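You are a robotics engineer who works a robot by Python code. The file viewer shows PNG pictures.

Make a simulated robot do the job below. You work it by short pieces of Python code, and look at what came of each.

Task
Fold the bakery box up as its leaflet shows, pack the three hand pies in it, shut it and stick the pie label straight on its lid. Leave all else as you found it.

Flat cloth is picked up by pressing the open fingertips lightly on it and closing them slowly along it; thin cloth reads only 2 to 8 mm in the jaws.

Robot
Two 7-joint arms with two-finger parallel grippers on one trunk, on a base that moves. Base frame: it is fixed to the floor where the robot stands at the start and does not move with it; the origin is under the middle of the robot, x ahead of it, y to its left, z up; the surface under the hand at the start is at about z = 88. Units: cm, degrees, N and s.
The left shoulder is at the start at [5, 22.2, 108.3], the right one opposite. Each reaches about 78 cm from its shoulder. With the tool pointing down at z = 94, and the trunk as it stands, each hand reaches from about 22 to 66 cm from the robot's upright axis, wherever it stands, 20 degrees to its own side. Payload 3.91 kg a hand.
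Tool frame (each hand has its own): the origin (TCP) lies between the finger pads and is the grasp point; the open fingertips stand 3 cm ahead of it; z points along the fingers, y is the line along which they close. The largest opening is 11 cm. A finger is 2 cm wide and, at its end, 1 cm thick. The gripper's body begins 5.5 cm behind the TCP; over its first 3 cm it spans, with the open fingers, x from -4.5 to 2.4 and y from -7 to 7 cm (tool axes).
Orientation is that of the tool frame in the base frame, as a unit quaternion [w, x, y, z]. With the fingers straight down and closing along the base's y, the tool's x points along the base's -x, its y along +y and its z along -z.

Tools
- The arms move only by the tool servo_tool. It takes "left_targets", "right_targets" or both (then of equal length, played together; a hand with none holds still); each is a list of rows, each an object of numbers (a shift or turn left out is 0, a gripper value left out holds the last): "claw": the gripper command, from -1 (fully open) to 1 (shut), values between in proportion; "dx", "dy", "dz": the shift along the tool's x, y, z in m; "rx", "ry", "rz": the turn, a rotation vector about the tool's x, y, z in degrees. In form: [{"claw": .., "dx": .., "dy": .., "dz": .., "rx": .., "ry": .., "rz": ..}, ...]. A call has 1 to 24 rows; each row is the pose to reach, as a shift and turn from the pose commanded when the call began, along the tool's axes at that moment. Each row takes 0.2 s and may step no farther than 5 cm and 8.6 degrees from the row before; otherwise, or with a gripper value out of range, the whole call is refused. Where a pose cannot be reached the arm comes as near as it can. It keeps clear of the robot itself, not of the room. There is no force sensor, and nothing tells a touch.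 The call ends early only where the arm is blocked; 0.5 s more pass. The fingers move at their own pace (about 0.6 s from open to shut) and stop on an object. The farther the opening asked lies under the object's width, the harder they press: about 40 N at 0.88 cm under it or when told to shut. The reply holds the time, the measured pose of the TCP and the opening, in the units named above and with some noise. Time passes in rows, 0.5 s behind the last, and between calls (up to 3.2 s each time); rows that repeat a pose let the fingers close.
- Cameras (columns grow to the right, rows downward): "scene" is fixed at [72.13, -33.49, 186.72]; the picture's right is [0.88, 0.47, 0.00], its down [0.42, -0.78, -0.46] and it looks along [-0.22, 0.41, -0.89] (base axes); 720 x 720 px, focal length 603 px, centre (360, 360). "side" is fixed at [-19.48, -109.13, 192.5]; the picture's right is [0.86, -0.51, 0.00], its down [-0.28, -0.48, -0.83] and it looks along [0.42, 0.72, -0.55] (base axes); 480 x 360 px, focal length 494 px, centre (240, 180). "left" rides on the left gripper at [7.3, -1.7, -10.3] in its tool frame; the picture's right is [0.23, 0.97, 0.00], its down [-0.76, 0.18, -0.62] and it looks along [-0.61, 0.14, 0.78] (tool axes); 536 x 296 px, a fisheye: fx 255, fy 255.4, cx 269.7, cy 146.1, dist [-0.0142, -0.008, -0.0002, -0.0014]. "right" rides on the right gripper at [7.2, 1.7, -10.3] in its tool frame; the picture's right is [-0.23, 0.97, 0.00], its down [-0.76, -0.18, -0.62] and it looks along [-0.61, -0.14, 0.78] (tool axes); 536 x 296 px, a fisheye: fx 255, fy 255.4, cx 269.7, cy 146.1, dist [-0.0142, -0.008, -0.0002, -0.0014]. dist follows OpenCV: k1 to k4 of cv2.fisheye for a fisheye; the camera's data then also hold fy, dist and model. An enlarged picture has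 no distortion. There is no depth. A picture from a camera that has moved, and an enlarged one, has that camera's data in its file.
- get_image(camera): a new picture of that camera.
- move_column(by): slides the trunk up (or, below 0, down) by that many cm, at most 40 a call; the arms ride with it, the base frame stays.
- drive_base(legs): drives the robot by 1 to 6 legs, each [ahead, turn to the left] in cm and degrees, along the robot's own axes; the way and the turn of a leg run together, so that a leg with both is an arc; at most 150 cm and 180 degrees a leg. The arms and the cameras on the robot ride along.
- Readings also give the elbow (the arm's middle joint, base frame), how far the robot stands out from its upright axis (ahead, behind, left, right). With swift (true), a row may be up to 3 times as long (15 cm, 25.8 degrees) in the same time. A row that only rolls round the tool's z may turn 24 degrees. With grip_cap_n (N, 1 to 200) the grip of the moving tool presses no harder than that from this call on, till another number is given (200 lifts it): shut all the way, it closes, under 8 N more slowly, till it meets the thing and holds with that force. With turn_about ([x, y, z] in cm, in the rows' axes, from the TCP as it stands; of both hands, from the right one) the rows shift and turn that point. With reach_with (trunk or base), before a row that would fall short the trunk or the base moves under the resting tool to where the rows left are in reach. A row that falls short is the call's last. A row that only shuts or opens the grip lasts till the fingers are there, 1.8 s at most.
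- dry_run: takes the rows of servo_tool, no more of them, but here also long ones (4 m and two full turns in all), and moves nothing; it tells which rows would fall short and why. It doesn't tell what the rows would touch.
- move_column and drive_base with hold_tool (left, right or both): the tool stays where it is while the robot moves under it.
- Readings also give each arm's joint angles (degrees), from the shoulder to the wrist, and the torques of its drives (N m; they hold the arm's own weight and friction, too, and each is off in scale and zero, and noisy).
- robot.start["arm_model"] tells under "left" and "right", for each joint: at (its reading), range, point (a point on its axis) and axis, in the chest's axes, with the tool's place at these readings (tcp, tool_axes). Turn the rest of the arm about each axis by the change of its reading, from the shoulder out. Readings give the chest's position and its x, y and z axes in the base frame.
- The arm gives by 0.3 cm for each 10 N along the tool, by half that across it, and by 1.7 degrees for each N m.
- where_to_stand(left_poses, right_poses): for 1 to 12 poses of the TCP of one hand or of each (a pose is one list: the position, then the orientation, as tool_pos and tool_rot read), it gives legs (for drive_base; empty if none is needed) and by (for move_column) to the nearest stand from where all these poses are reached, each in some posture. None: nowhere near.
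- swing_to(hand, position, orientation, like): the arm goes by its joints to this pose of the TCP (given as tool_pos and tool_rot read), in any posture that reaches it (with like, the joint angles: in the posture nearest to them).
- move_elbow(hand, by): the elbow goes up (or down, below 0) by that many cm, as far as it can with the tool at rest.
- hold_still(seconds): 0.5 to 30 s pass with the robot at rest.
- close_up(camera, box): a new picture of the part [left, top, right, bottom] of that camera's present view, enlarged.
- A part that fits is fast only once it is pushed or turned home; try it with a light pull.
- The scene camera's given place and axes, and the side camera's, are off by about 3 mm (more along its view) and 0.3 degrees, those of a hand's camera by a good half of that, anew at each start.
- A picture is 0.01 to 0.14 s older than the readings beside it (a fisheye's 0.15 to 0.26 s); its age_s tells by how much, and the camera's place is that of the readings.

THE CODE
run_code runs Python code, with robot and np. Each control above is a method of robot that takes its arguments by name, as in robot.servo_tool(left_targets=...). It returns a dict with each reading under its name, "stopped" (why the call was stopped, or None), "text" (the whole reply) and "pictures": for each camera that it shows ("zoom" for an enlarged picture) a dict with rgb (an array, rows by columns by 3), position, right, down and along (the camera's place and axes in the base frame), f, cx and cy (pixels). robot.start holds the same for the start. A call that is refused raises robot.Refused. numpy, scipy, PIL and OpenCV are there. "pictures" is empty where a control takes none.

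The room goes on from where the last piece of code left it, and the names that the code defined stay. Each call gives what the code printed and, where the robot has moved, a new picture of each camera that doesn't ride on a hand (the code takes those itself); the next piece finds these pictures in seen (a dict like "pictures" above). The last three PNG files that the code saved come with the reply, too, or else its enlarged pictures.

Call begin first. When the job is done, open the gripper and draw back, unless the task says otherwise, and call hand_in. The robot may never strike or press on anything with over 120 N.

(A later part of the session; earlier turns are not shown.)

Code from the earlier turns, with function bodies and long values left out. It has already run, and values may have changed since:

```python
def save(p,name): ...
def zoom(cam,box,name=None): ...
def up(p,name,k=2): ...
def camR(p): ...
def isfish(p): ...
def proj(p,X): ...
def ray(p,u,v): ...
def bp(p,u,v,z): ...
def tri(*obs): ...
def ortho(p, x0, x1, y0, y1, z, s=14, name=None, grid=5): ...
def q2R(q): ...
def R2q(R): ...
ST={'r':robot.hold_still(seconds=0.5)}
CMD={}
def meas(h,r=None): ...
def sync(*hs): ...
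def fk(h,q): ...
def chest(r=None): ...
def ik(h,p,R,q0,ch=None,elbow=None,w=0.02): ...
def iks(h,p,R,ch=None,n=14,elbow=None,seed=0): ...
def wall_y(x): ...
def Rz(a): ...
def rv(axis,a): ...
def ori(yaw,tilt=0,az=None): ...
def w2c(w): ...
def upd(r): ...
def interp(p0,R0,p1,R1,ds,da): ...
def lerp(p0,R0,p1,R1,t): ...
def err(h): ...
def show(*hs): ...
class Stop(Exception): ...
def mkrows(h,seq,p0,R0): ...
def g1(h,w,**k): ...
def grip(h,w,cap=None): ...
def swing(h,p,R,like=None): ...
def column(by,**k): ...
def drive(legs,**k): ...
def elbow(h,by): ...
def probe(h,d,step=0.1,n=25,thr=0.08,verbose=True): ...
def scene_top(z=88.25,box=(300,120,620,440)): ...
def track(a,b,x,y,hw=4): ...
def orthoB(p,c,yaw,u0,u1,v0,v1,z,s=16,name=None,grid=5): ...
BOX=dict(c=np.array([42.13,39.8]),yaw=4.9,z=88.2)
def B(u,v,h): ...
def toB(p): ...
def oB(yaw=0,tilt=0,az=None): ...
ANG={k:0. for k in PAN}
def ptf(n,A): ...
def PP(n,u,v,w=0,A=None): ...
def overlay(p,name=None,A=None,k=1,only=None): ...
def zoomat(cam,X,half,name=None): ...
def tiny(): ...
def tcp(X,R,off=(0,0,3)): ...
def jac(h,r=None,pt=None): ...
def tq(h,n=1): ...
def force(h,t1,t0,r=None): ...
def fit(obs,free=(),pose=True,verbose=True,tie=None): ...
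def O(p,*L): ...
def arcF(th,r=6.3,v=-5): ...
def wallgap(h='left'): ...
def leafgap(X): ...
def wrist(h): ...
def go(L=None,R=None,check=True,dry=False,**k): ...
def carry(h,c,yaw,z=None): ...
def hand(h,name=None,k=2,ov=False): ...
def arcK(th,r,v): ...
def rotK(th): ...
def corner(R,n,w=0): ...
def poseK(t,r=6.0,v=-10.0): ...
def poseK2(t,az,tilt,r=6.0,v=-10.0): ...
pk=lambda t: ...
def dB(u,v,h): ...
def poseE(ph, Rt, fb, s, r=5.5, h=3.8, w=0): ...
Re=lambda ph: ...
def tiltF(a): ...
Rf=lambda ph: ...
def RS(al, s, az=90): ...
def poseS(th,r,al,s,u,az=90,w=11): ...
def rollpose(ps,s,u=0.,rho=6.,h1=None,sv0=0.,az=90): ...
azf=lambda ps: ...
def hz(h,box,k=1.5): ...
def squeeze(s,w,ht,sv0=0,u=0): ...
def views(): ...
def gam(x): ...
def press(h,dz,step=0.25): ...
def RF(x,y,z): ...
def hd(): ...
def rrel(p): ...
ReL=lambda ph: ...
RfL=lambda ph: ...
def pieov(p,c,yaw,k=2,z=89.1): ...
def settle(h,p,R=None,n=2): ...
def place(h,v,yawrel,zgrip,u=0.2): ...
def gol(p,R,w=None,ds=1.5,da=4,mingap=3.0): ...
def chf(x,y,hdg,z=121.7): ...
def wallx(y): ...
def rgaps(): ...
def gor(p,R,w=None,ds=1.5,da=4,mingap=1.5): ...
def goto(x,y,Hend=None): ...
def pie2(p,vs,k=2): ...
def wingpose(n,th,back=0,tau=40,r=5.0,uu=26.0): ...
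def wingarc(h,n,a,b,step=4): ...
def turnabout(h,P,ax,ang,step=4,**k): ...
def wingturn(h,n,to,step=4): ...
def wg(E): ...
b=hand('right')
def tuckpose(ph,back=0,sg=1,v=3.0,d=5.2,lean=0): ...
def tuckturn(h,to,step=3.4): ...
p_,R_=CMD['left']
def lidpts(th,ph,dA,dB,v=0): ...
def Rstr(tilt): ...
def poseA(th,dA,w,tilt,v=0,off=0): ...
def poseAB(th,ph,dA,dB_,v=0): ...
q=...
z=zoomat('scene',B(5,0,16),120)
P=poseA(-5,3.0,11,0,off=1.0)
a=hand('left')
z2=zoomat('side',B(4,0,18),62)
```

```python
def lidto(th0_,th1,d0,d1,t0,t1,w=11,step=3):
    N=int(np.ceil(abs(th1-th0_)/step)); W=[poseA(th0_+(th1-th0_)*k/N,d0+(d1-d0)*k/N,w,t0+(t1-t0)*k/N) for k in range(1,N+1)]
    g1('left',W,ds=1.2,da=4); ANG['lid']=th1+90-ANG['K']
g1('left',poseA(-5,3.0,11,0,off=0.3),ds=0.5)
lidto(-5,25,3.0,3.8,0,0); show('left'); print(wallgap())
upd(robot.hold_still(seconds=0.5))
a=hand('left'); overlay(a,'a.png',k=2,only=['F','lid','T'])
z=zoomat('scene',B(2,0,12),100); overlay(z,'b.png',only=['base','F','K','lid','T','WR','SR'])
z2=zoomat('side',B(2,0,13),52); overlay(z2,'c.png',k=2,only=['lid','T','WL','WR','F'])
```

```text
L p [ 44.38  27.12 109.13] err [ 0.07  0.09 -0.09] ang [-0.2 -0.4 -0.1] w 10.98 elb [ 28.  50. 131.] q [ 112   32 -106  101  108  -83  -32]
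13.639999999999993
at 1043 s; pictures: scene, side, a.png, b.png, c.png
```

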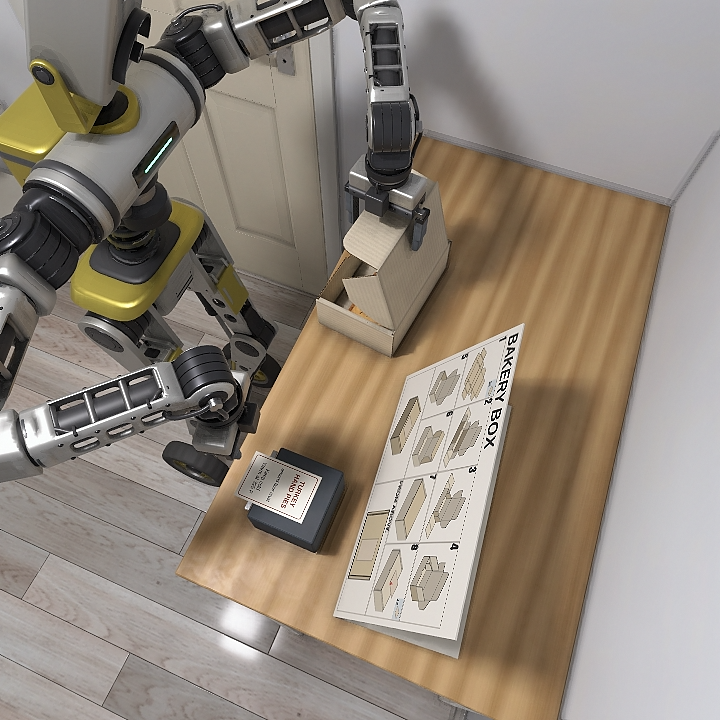

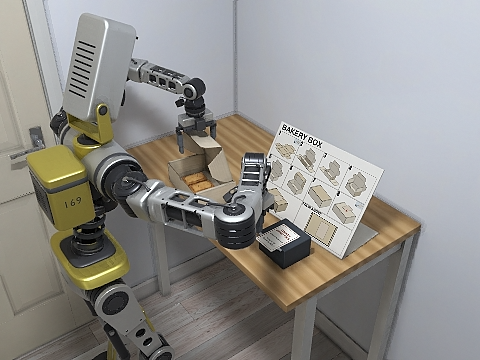

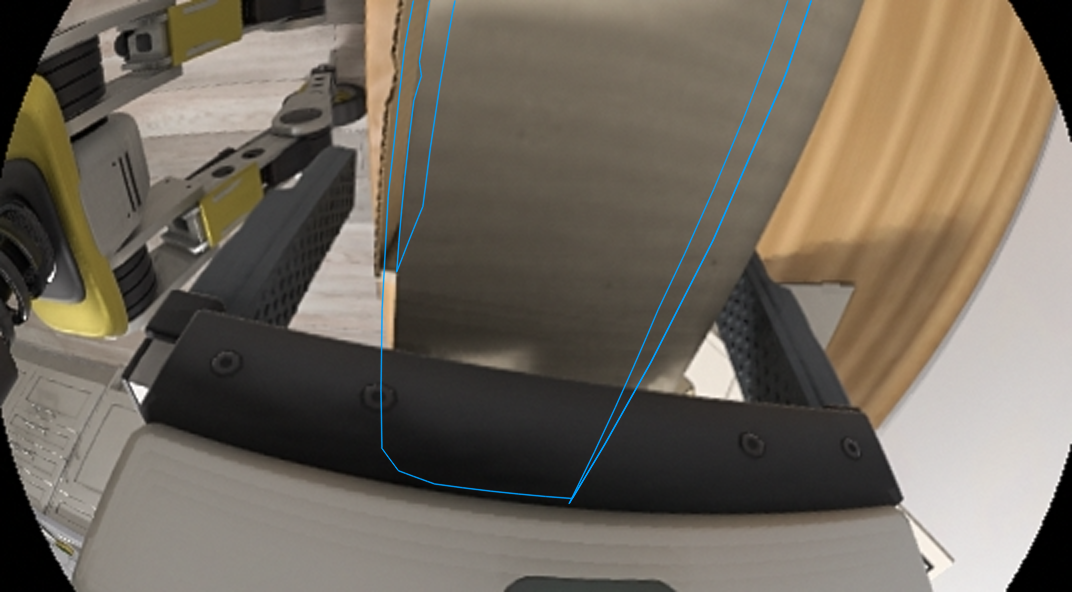

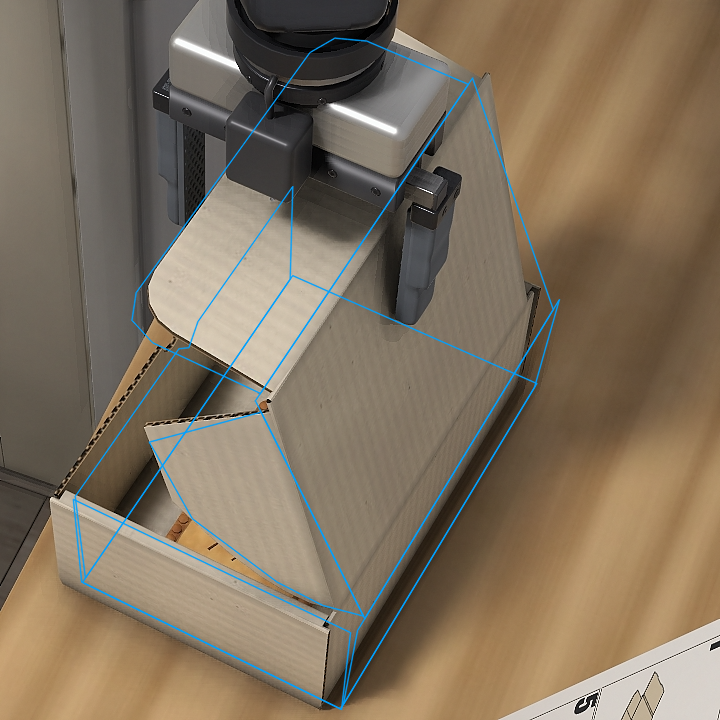

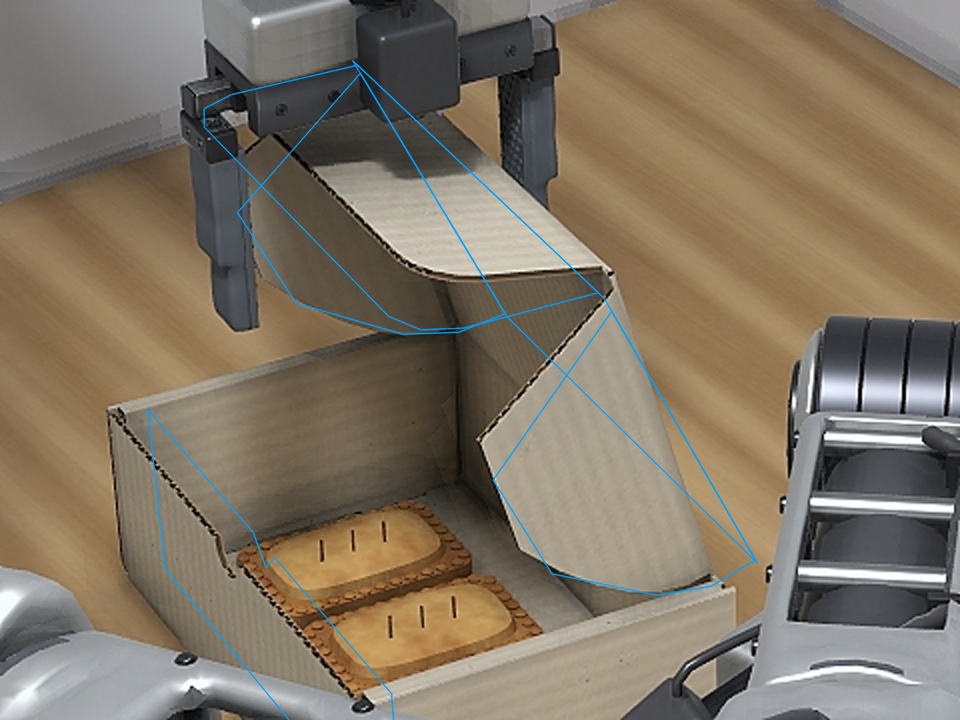

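```python
za=zoomat('scene',B(4.5,-11,8.5),30,'a.png')
zb=zoomat('side',B(4.5,-11,8.5),22,'b.png')
zc=zoomat('side',B(4.5,11,8.5),22,'c.png')
print(err('left'))
```

```text
(array([ 0.08,  0.09, -0.13]), array([-0.25, -0.4 , -0.06]))
at 1043 s; pictures: a.png, b.png, c.png
```

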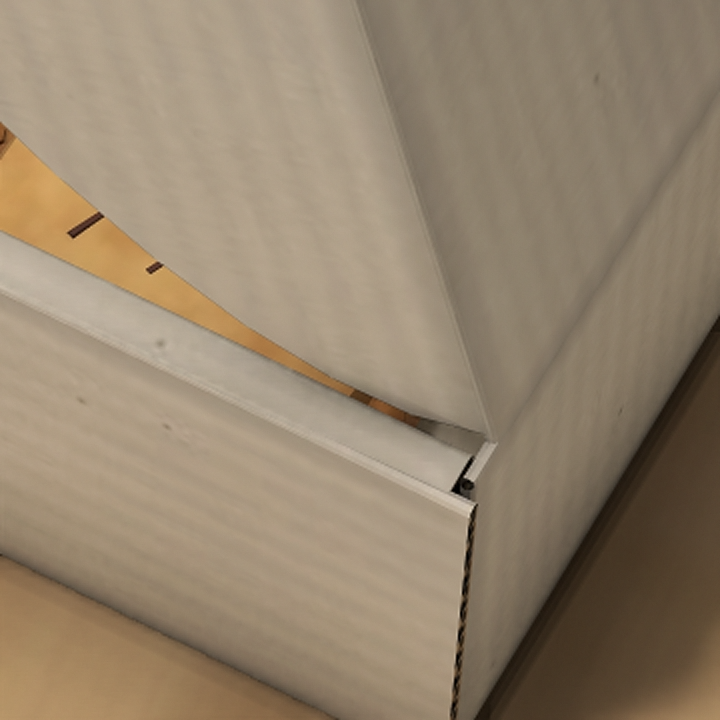

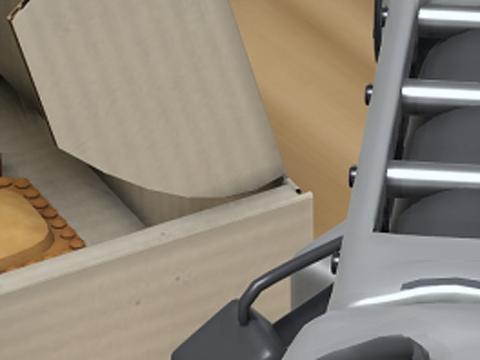

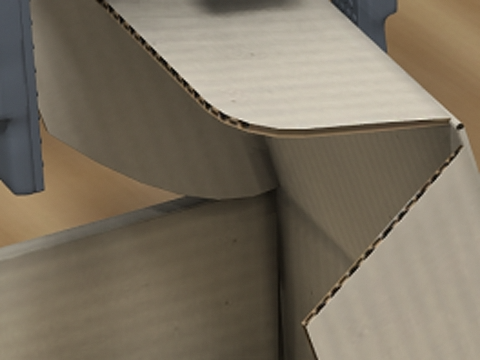

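```python
print(BOX)
fit(O(z,('SR',-7.75,-19.65,55,494),('SR',7.75,-19.65,331,627),('base',7.7,-11.7,326,705),('SL',7.75,19.65,539,284),('lid',30.5,-10.65,268,402),('lid',30.5,10.65,486,74),('lid',15.6,-10.65,336,607),('WR',27.4,-17.7,146,425))
   +O(z2,('SL',-7.75,19.65,116/2,410/2),('SR',7.75,-19.65,732/2,590/2),('lid',30.5,-10.65,611/2,273/2),('WR',27.4,-17.7,481/2,440/2),('WR',22.1,-17.7,521/2,547/2)),['K','lid','WR'])
overlay(a,'a.png',k=2,only=['F','lid','T'])
overlay(z,'b.png',only=['base','F','K','lid','T','WR','SR'])
overlay(z2,'c.png',k=2,only=['lid','T','WL','WR','F'])
p_,R_=meas('left'); print('fingertip A',toB(p_+3*R_[:,2]+5.5*dB(1,0,0)), toB(lidpts(ANG['lid']+ANG['K']-90,64,4.2,5)[0]))
```

```text
{'c': array([46.39, 26.98]), 'yaw': np.float64(-1.2400538308368536), 'z': 88.2}
c [45.34 26.88] yaw -1.0 {'K': np.float64(91.3), 'lid': np.float64(14.9), 'WR': np.float64(85.1)} res [1. 2. 5. 3. 4. 3. 1. 5. 3. 6. 5. 4. 4.]
fingertip A [ 4.57  0.21 17.89] [ 4.66  0.   18.21]
at 1043 s; pictures: a.png, b.png, c.png
```

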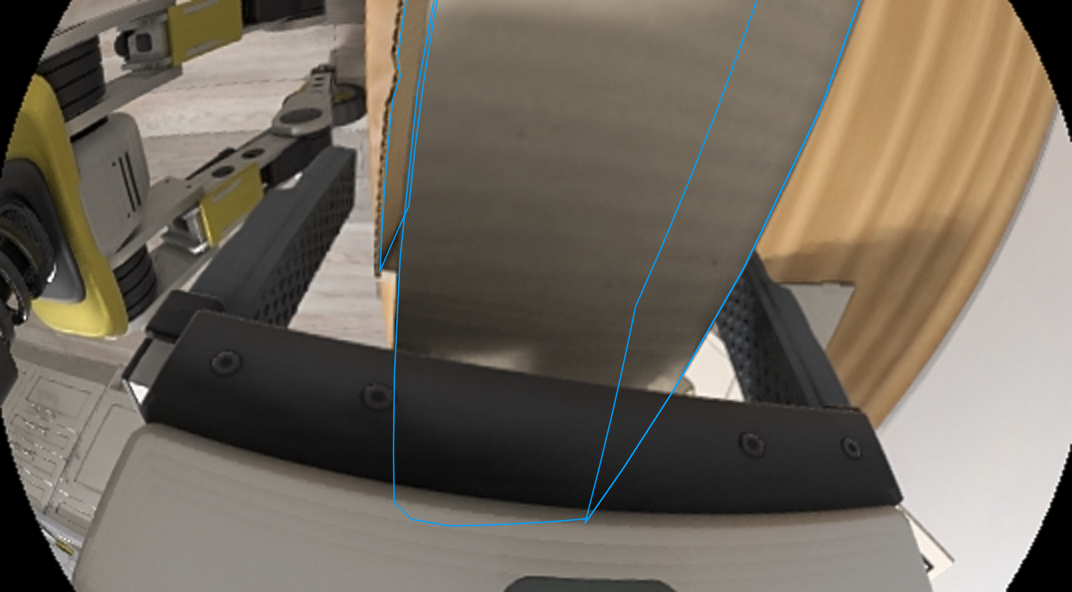

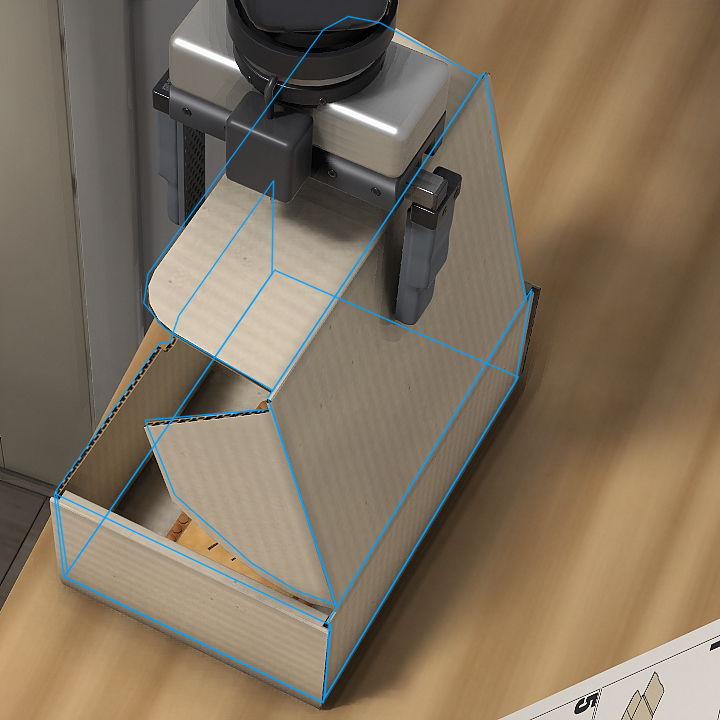

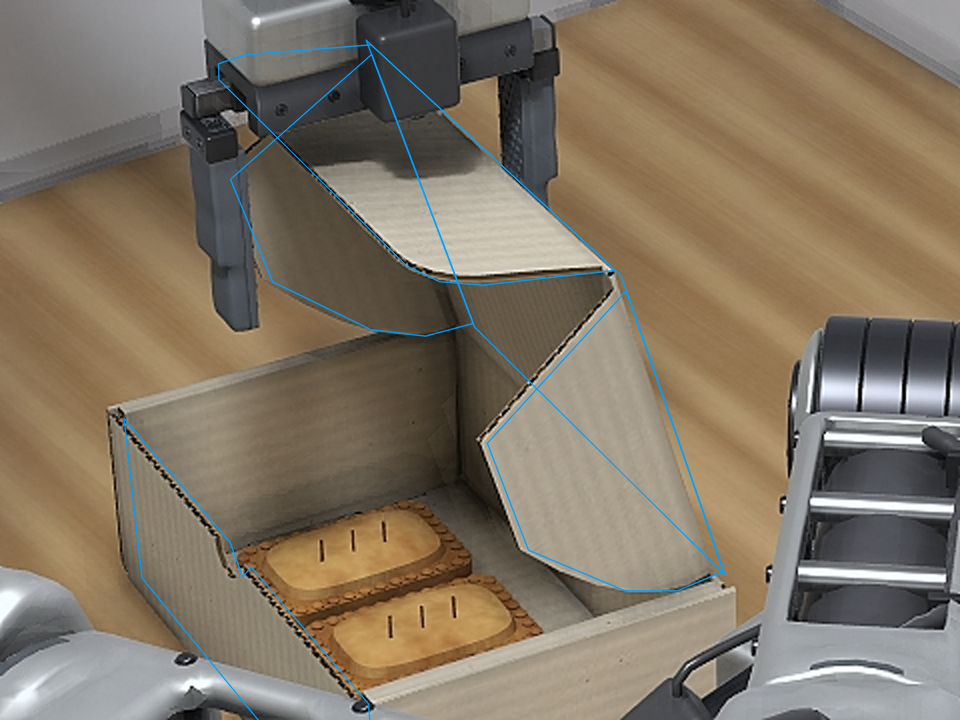

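```python
Rs=oB(50,52,50)
tip=B(-9.15,-3.5,3.6); ps=tcp(tip,Rs)
W=[(B(-13,-24,13),oB(40,35,45),0),(ps-5*Rs[:,2],Rs,0)]
g1('right',W+[(ps,Rs)],dry=True)
q,e,E=ik('right',ps,Rs,ST['r']['right_joint angles']); print(q.round(0),e,E.round(0))
g1('right',W,ds=1.8,cap=30); settle('right',ps-5*Rs[:,2],n=1); show('right')
g1('right',(CMD['right'][0]+4.2*Rs[:,2],None),ds=1.0); show('right')
upd(robot.hold_still(seconds=0.5))
b=hand('right'); overlay(b,'a.png',k=2,only=['F','SR','WR','T'])
z=zoomat('scene',B(-2,0,10),100); overlay(z,'b.png',only=['base','F','SR'])
```

```text
dry: right hand would fall short: row 6, 7, 8, 9, 10, 11, 12, 13, 14, 15, 16, 17 (row 6: joint 4 at its end (1 is at the shoulder); short by 2.4 cm and 5.0 degrees; another posture of the arm reaches the last pose; with reach_with the robot looks for a place from which the rows are in reach)
[  64.   20. -105.  126.    5.  -69.   79.] 0.0019251079406840722 [ 36. -16. 109.]
Traceback (most recent call last):
  File "code152", line 6, in <module>
    g1('right',W,ds=1.8,cap=30); settle('right',ps-5*Rs[:,2],n=1); show('right')
    ~~^^^^^^^^^^^^^^^^^^^^^^^^^
  File "code9", line 54, in g1
    def g1(h,w,**k): return go(**{'L' if h=='left' else 'R':w},**k)
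                            ~~^^^^^^^^^^^^^^^^^^^^^^^^^^^^^^^^^^^^^
  File "code27", line 10, in go
    if 'every row is in reach' not in t: raise Stop(t)
                                         ^^^^^^^^^^^^^
Stop: right hand would fall short: row 7, 8, 9, 10, 11, 12, 13, 14, 15, 16, 17, 18, 19, 20, 21, 22 (row 7: joint 4 at its end (1 is at the shoulder); short by 0.8 cm and 2.0 degrees; another posture of the arm reaches the last pose; with reach_with the robot looks for a place from which the rows are in reach)
at 1043 s; pictures: scene, side
```

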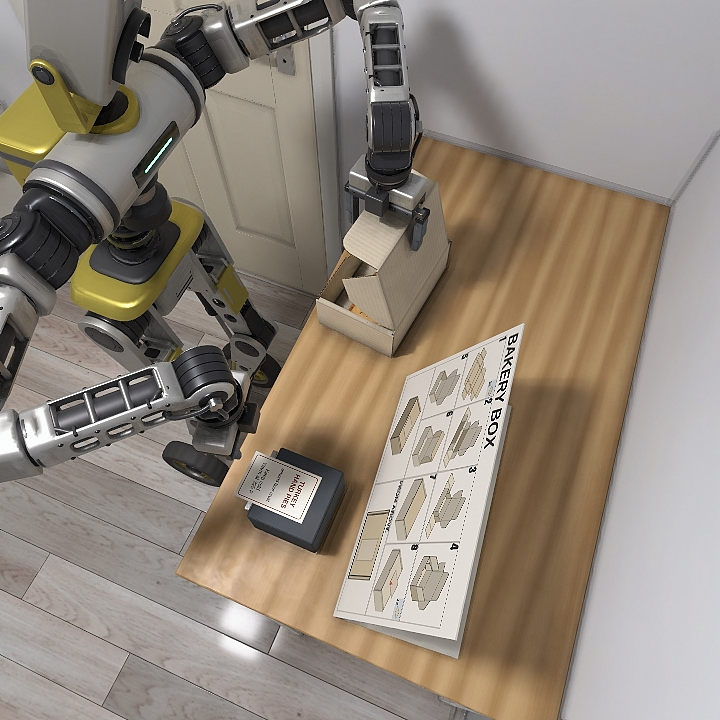

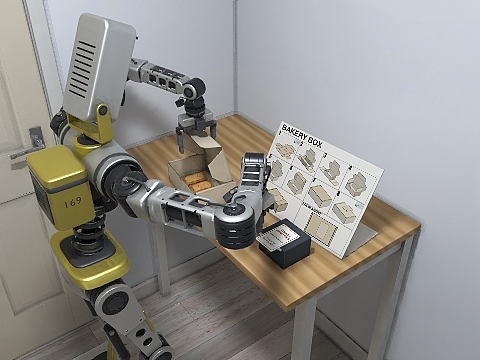

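```python
W=[(B(-7,-22,11),oB(45,22,50),0),(B(-13,-14,8),oB(50,42,50),0),(ps-3*Rs[:,2],Rs,0)]
g1('right',W+[(ps,Rs)],dry=True)
g1('right',W,ds=1.8,cap=30); settle('right',ps-3*Rs[:,2],n=1); show('right')
g1('right',(CMD['right'][0]+2.3*Rs[:,2],None),ds=0.8); show('right')
upd(robot.hold_still(seconds=0.5))
b=hand('right'); overlay(b,'a.png',k=2,only=['F','SR','WR','T'])
z=zoomat('scene',B(-2,0,10),100); overlay(z,'b.png',only=['base','F','SR'])
```

```text
dry: every row is in reach
R p [32.9  19.83 95.4 ] err [-0.03  0.12 -0.01] ang [ 0.3  0.  -0.2] w 0.0 elb [ 37. -16. 113.] q [  73   20 -113  132    6  -72   88]
R p [34.14 21.2  94.2 ] err [0.02 0.13 0.21] ang [ 0.3 -0.   0.1] w 0.0 elb [ 37. -15. 112.] q [  72   18 -112  127    6  -69   88]
at 1050 s; pictures: scene, side, a.png, b.png
```

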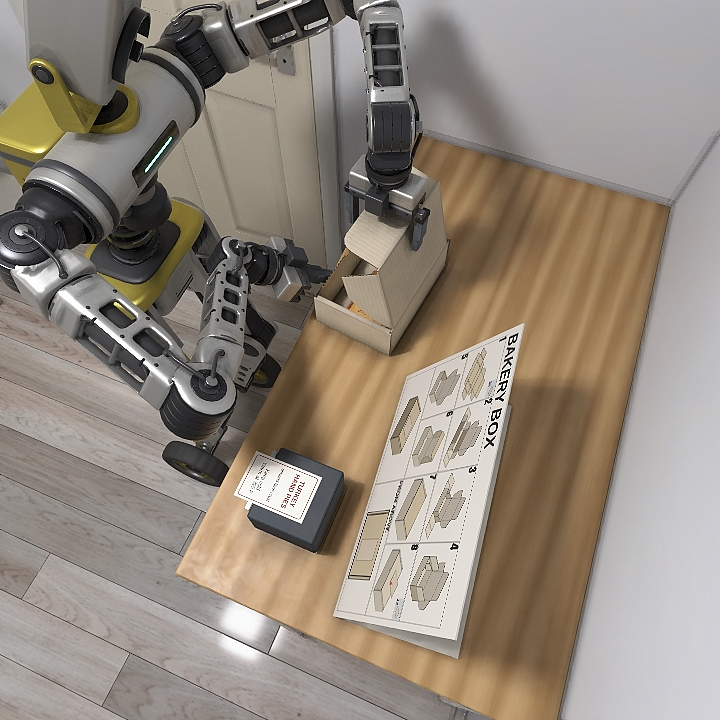

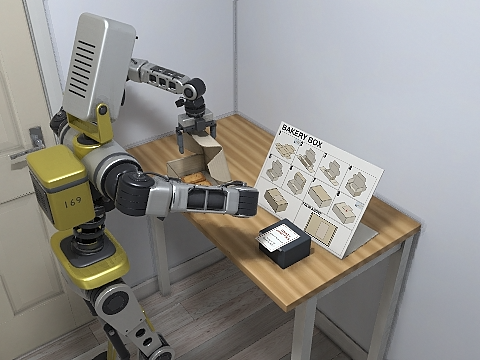

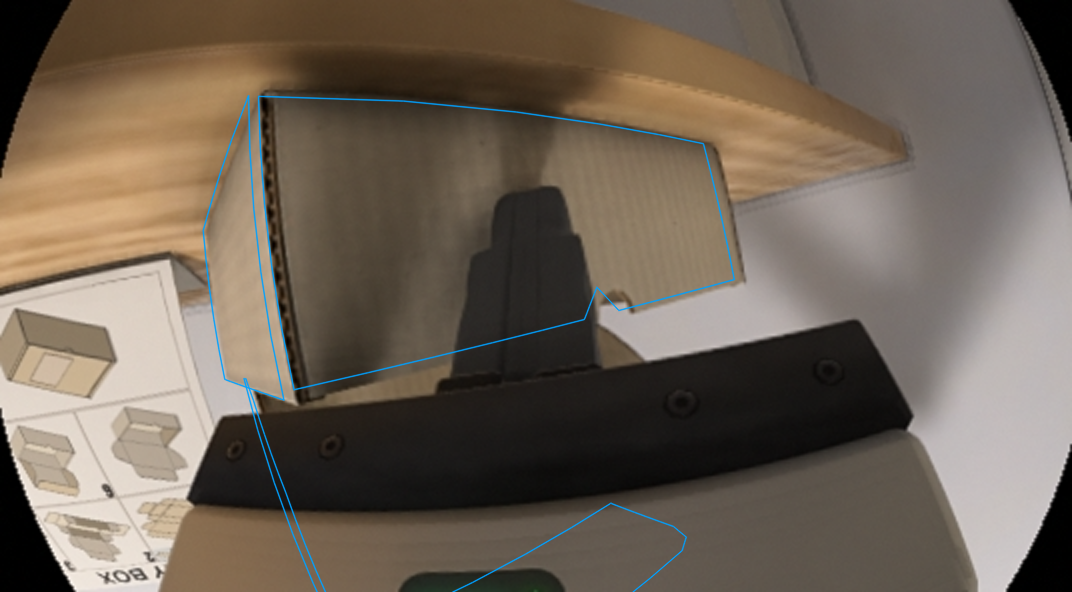

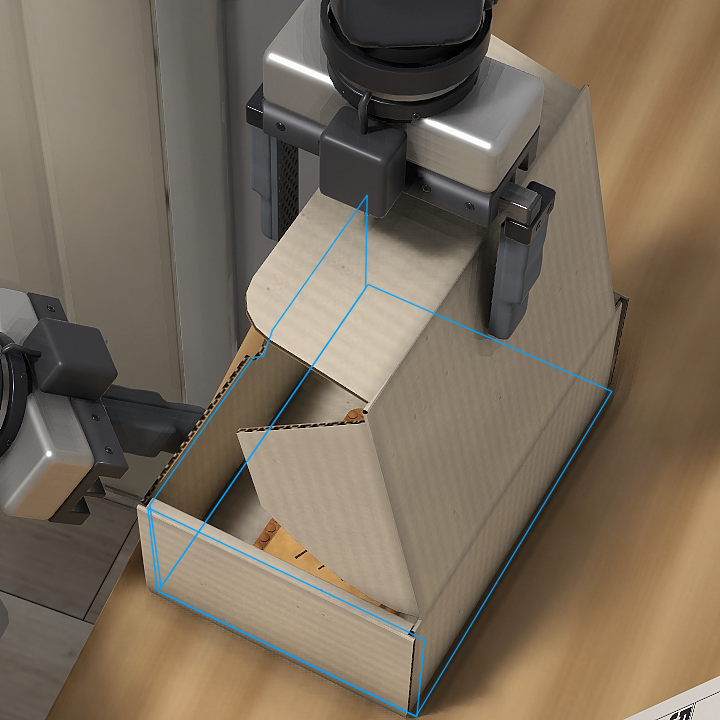

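```python
g1('right',(CMD['right'][0]+0.7*Rs[:,2],None),ds=0.3); show('right')
lidto(16.2,32,4.45,4.6,0,0); show()
upd(robot.hold_still(seconds=0.5))
a=hand('left'); overlay(a,'a.png',k=2,only=['F','lid','T'])
z=zoomat('scene',B(0,0,11),100); overlay(z,'b.png',only=['base','F','K','lid','T','WR','SR'])
z2=zoomat('side',B(1,0,13),52); overlay(z2,'c.png',k=2,only=['lid','T','WL','WR','F'])
```

```text
R p [34.31 21.6  93.76] err [-0.17  0.11  0.2 ] ang [ 0.3  0.  -0.1] w 0.0 elb [ 38. -15. 112.] q [  72   18 -112  126    5  -69   88]
L p [ 42.21  26.91 108.11] err [ 0.19 -0.03  0.2 ] ang [-0.1 -0.4 -0.3] w 10.99 elb [ 28.  52. 131.] q [ 112   34 -106  106  106  -81  -28]
R p [34.32 21.6  93.74] err [-0.16  0.11  0.18] ang [ 0.3  0.  -0.1] w 0.0 elb [ 38. -15. 112.] q [  72   18 -112  126    5  -69   88]
at 1053 s; pictures: scene, side, a.png, b.png, c.png
```

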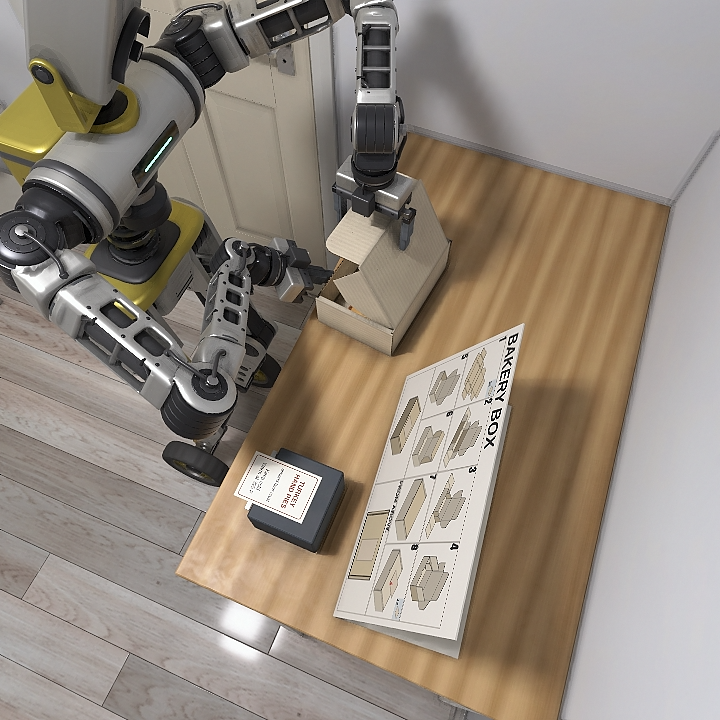

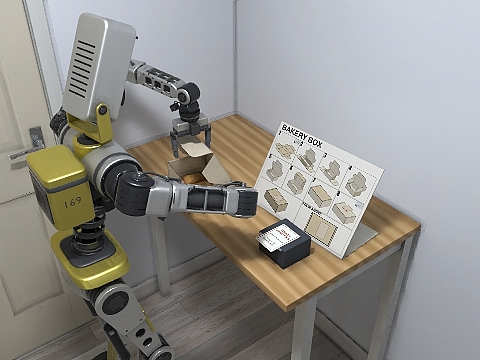

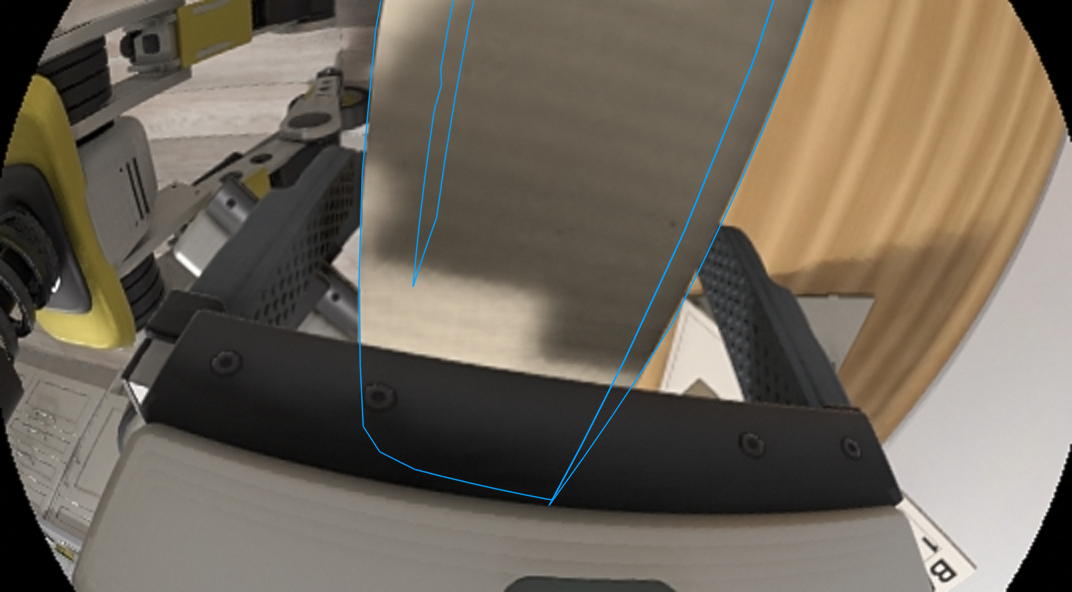

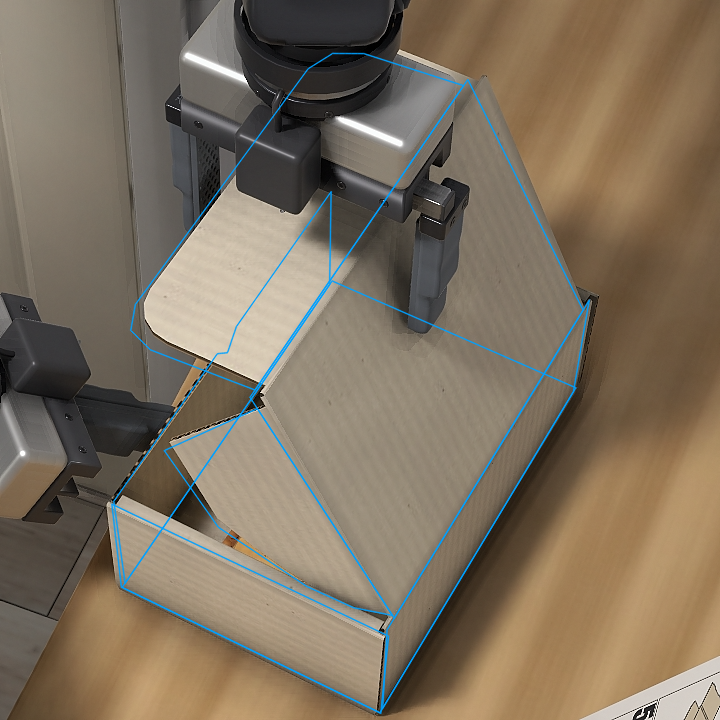

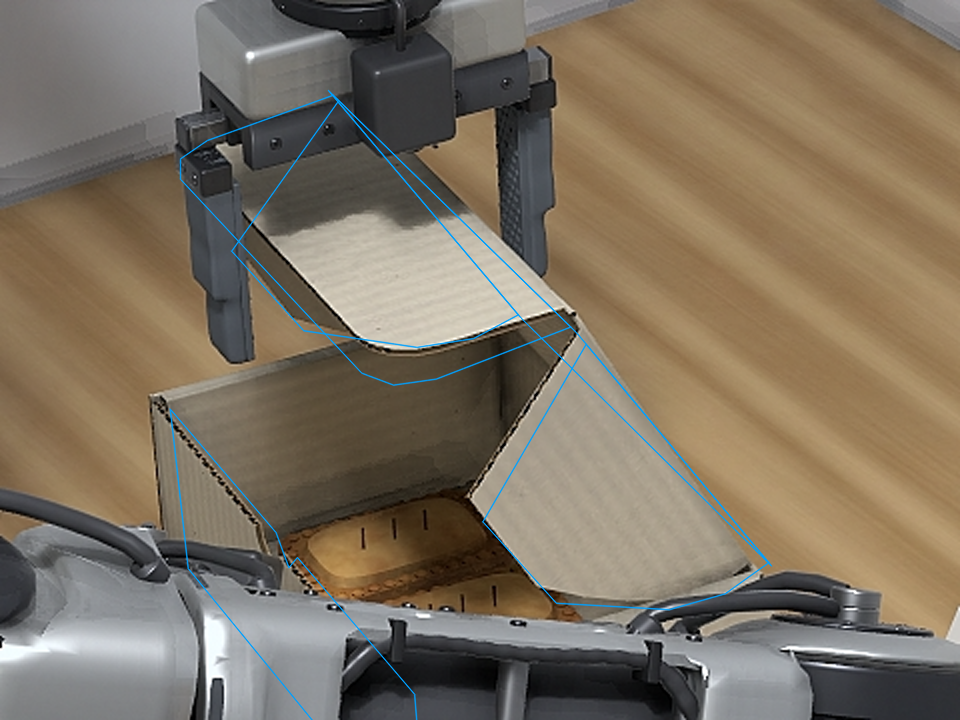

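```python
za=zoomat('scene',B(3.5,-11,8.5),32,'a.png')
zb=zoomat('side',B(3.5,-11,8.5),22,'b.png')
zc=zoomat('side',B(3.5,11,8.5),22,'c.png')
print(err('left'),ST['r']['left_joint torques'])
```

```text
(array([ 0.19, -0.04,  0.18]), array([-0.08, -0.4 , -0.11])) [9.93, -1.91, 4.69, -0.7, 0.56, -0.01, 0.0]
at 1053 s; pictures: a.png, b.png, c.png
```

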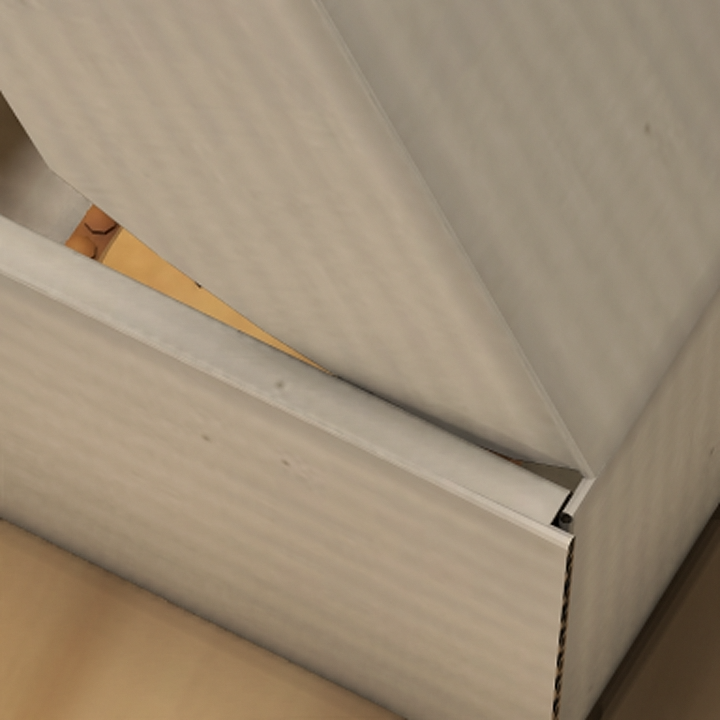

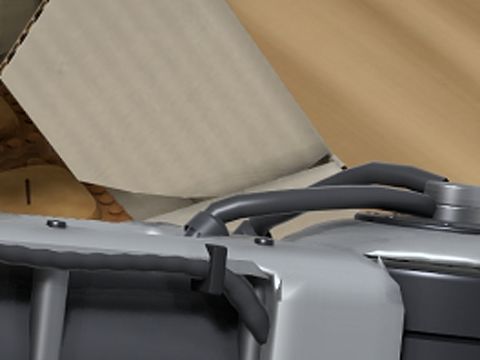

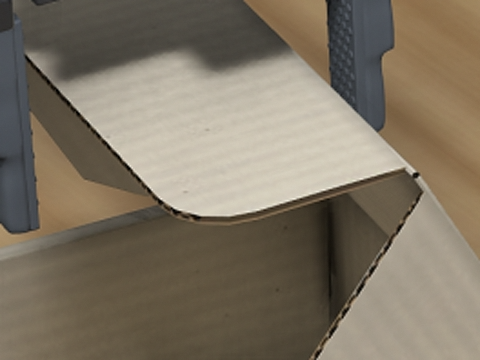

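```python
for t0,t1 in [(32,36),(36,40),(40,44)]:
    lidto(t0,t1,4.6,4.6,0,0,step=2); print(t1,err('left')[0].round(2),err('left')[1].round(1),ST['r']['left_joint torques'],err('right')[0].round(2))
    if np.linalg.norm(err('left')[0])>0.6: break
upd(robot.hold_still(seconds=0.5))
z=zoomat('scene',B(0,0,11),100); overlay(z,'b.png',only=['base','F','K','lid','T','WR','SR'])
z2=zoomat('side',B(1,0,13),52); overlay(z2,'c.png',k=2,only=['lid','T','WL','WR','F'])
a=hand('left'); overlay(a,'a.png',k=2,only=['F','lid','T'])
```

```text
36 [ 0.22 -0.06  0.12] [-0.1 -0.2 -0.1] [9.91, -1.16, 4.55, -0.41, 0.55, -0.11, 0.05] [-0.15  0.11  0.18]
40 [ 0.23 -0.09  0.12] [-0.1 -0.2 -0.1] [10.18, -0.91, 4.93, -0.6, 0.58, -0.15, 0.04] [-0.15  0.11  0.18]
44 [ 0.17 -0.19  0.14] [-0.1 -0.2 -0.1] [9.89, -1.03, 4.95, -0.62, 0.48, -0.05, 0.06] [-0.15  0.11  0.18]
at 1056 s; pictures: scene, side, b.png, c.png, a.png
```

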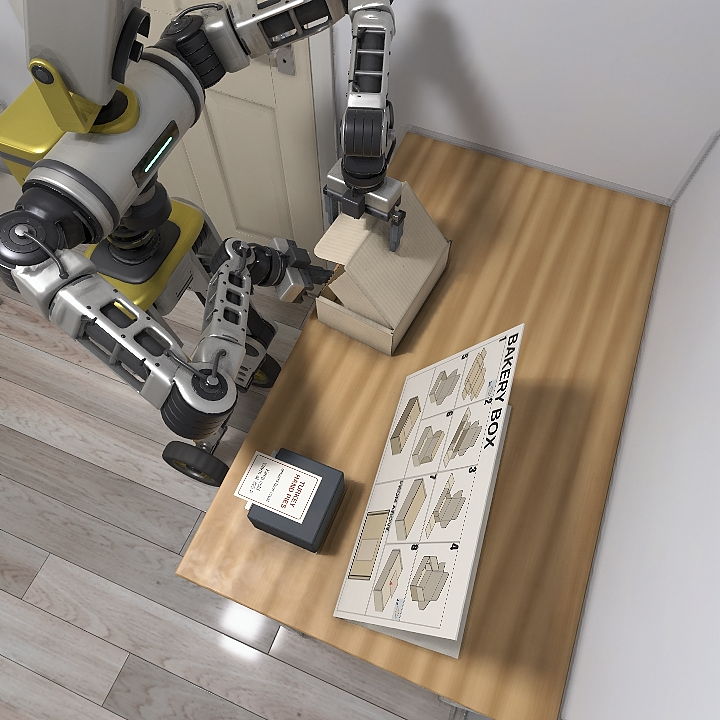

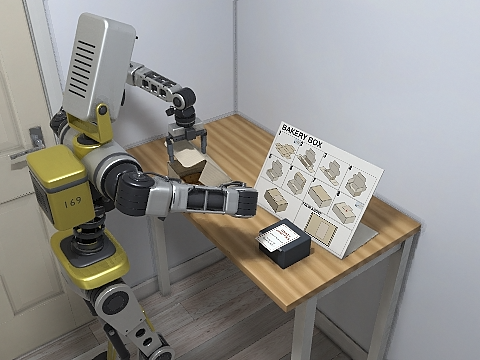

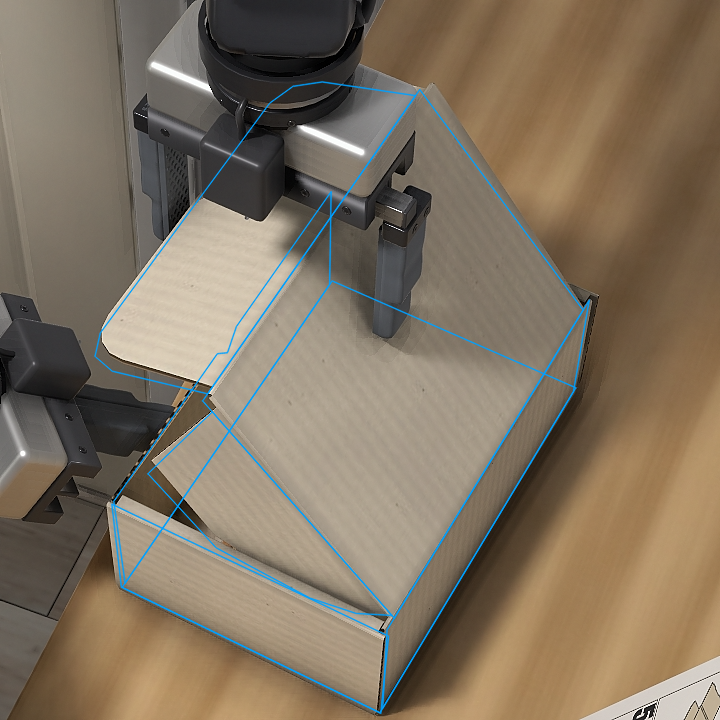

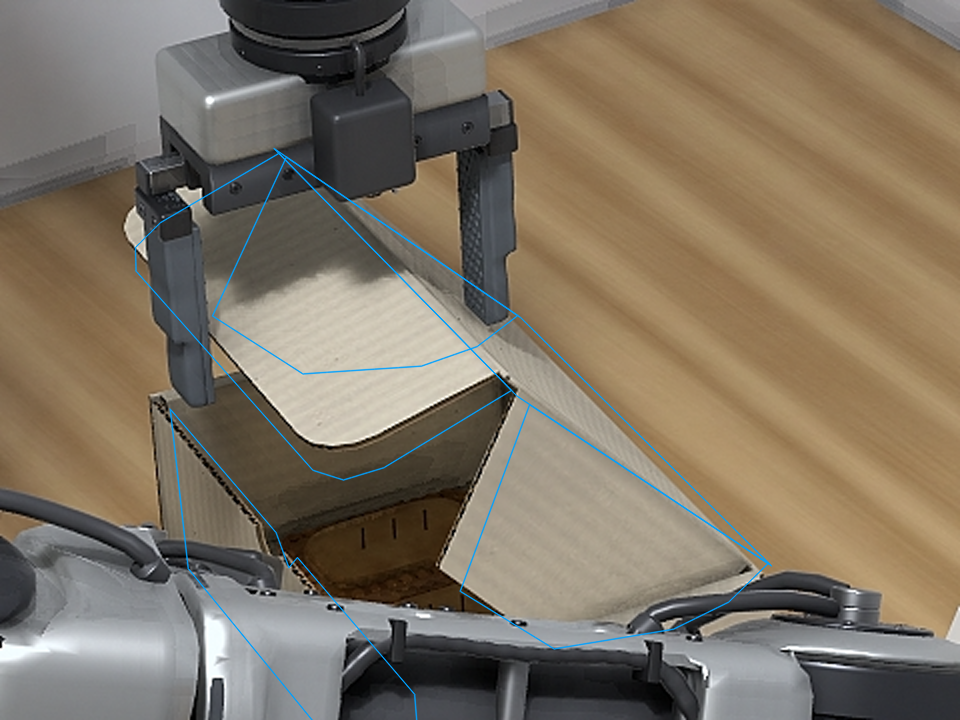

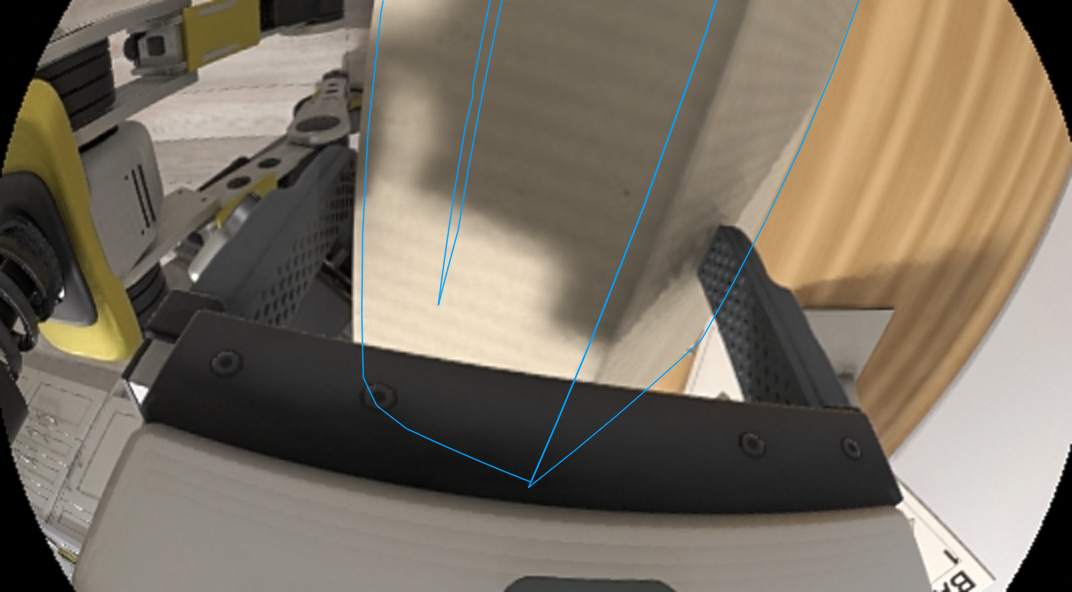

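```python
fit(O(z,('SR',-7.75,-19.65,112,501),('SR',7.75,-19.65,387,631),('base',7.7,-11.7,382,711),('SL',7.75,19.65,597,293),('lid',30.5,-10.65,211,397),('lid',30.5,10.65,430,84),('lid',15.6,-10.65,392,613),('WR',27.4,-17.7,152,460),('T',37.9,-8.2,104,326),('T',35.9,-10.2,122,361))
   +O(z2,('SL',-7.75,19.65,158/2,397/2),('lid',30.5,-10.65,513/2,385/2),('WR',27.4,-17.7,441/2,566/2),('T',35.9,-10.2,375/2,436/2),('T',37.9,-8.2,292/2,428/2)),['K','lid','WR','T'])
overlay(a,'a.png',k=2,only=['F','lid','T'])
overlay(z,'b.png',only=['base','F','K','lid','T','WR','SR'])
overlay(z2,'c.png',k=2,only=['lid','T','WL','WR','F'])
def tipsB(h='left'):
    p_,R_=meas(h); w=ST['r'][h+'_gripper_width']; e=R_[:,1]*np.sign(R_[:,1]@dB(1,0,0)); return p_+3*R_[:,2]+w/2*e,p_+3*R_[:,2]-w/2*e
def onpanel(n,X):
    o=PP(n,30.5,0); return np.array([(X-o)@(PP(n,31.5,0)-o),(X-o)@(PP(n,30.5,1)-o),(X-o)@(PP(n,30.5,0,1)-o)]).round(2)
tA,tB=tipsB(); print('A on lid',onpanel('lid',tA),'B on T',onpanel('T',tB), 'theta',ANG['lid']+ANG['K']-90)
```

```text
c [45.25 27.12] yaw -1.2 {'K': np.float64(91.8), 'lid': np.float64(39.9), 'WR': np.float64(88.1), 'T': np.float64(62.3)} res [ 2.  1.  3.  1.  3.  2.  1.  3.  8.  6.  4.  4.  6.  6. 13.]
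A on lid [-4.71 -0.43 -0.07] B on T [ 8.41 -0.45  1.5 ] theta 41.657636157520756
at 1056 s; pictures: a.png, b.png, c.png
```

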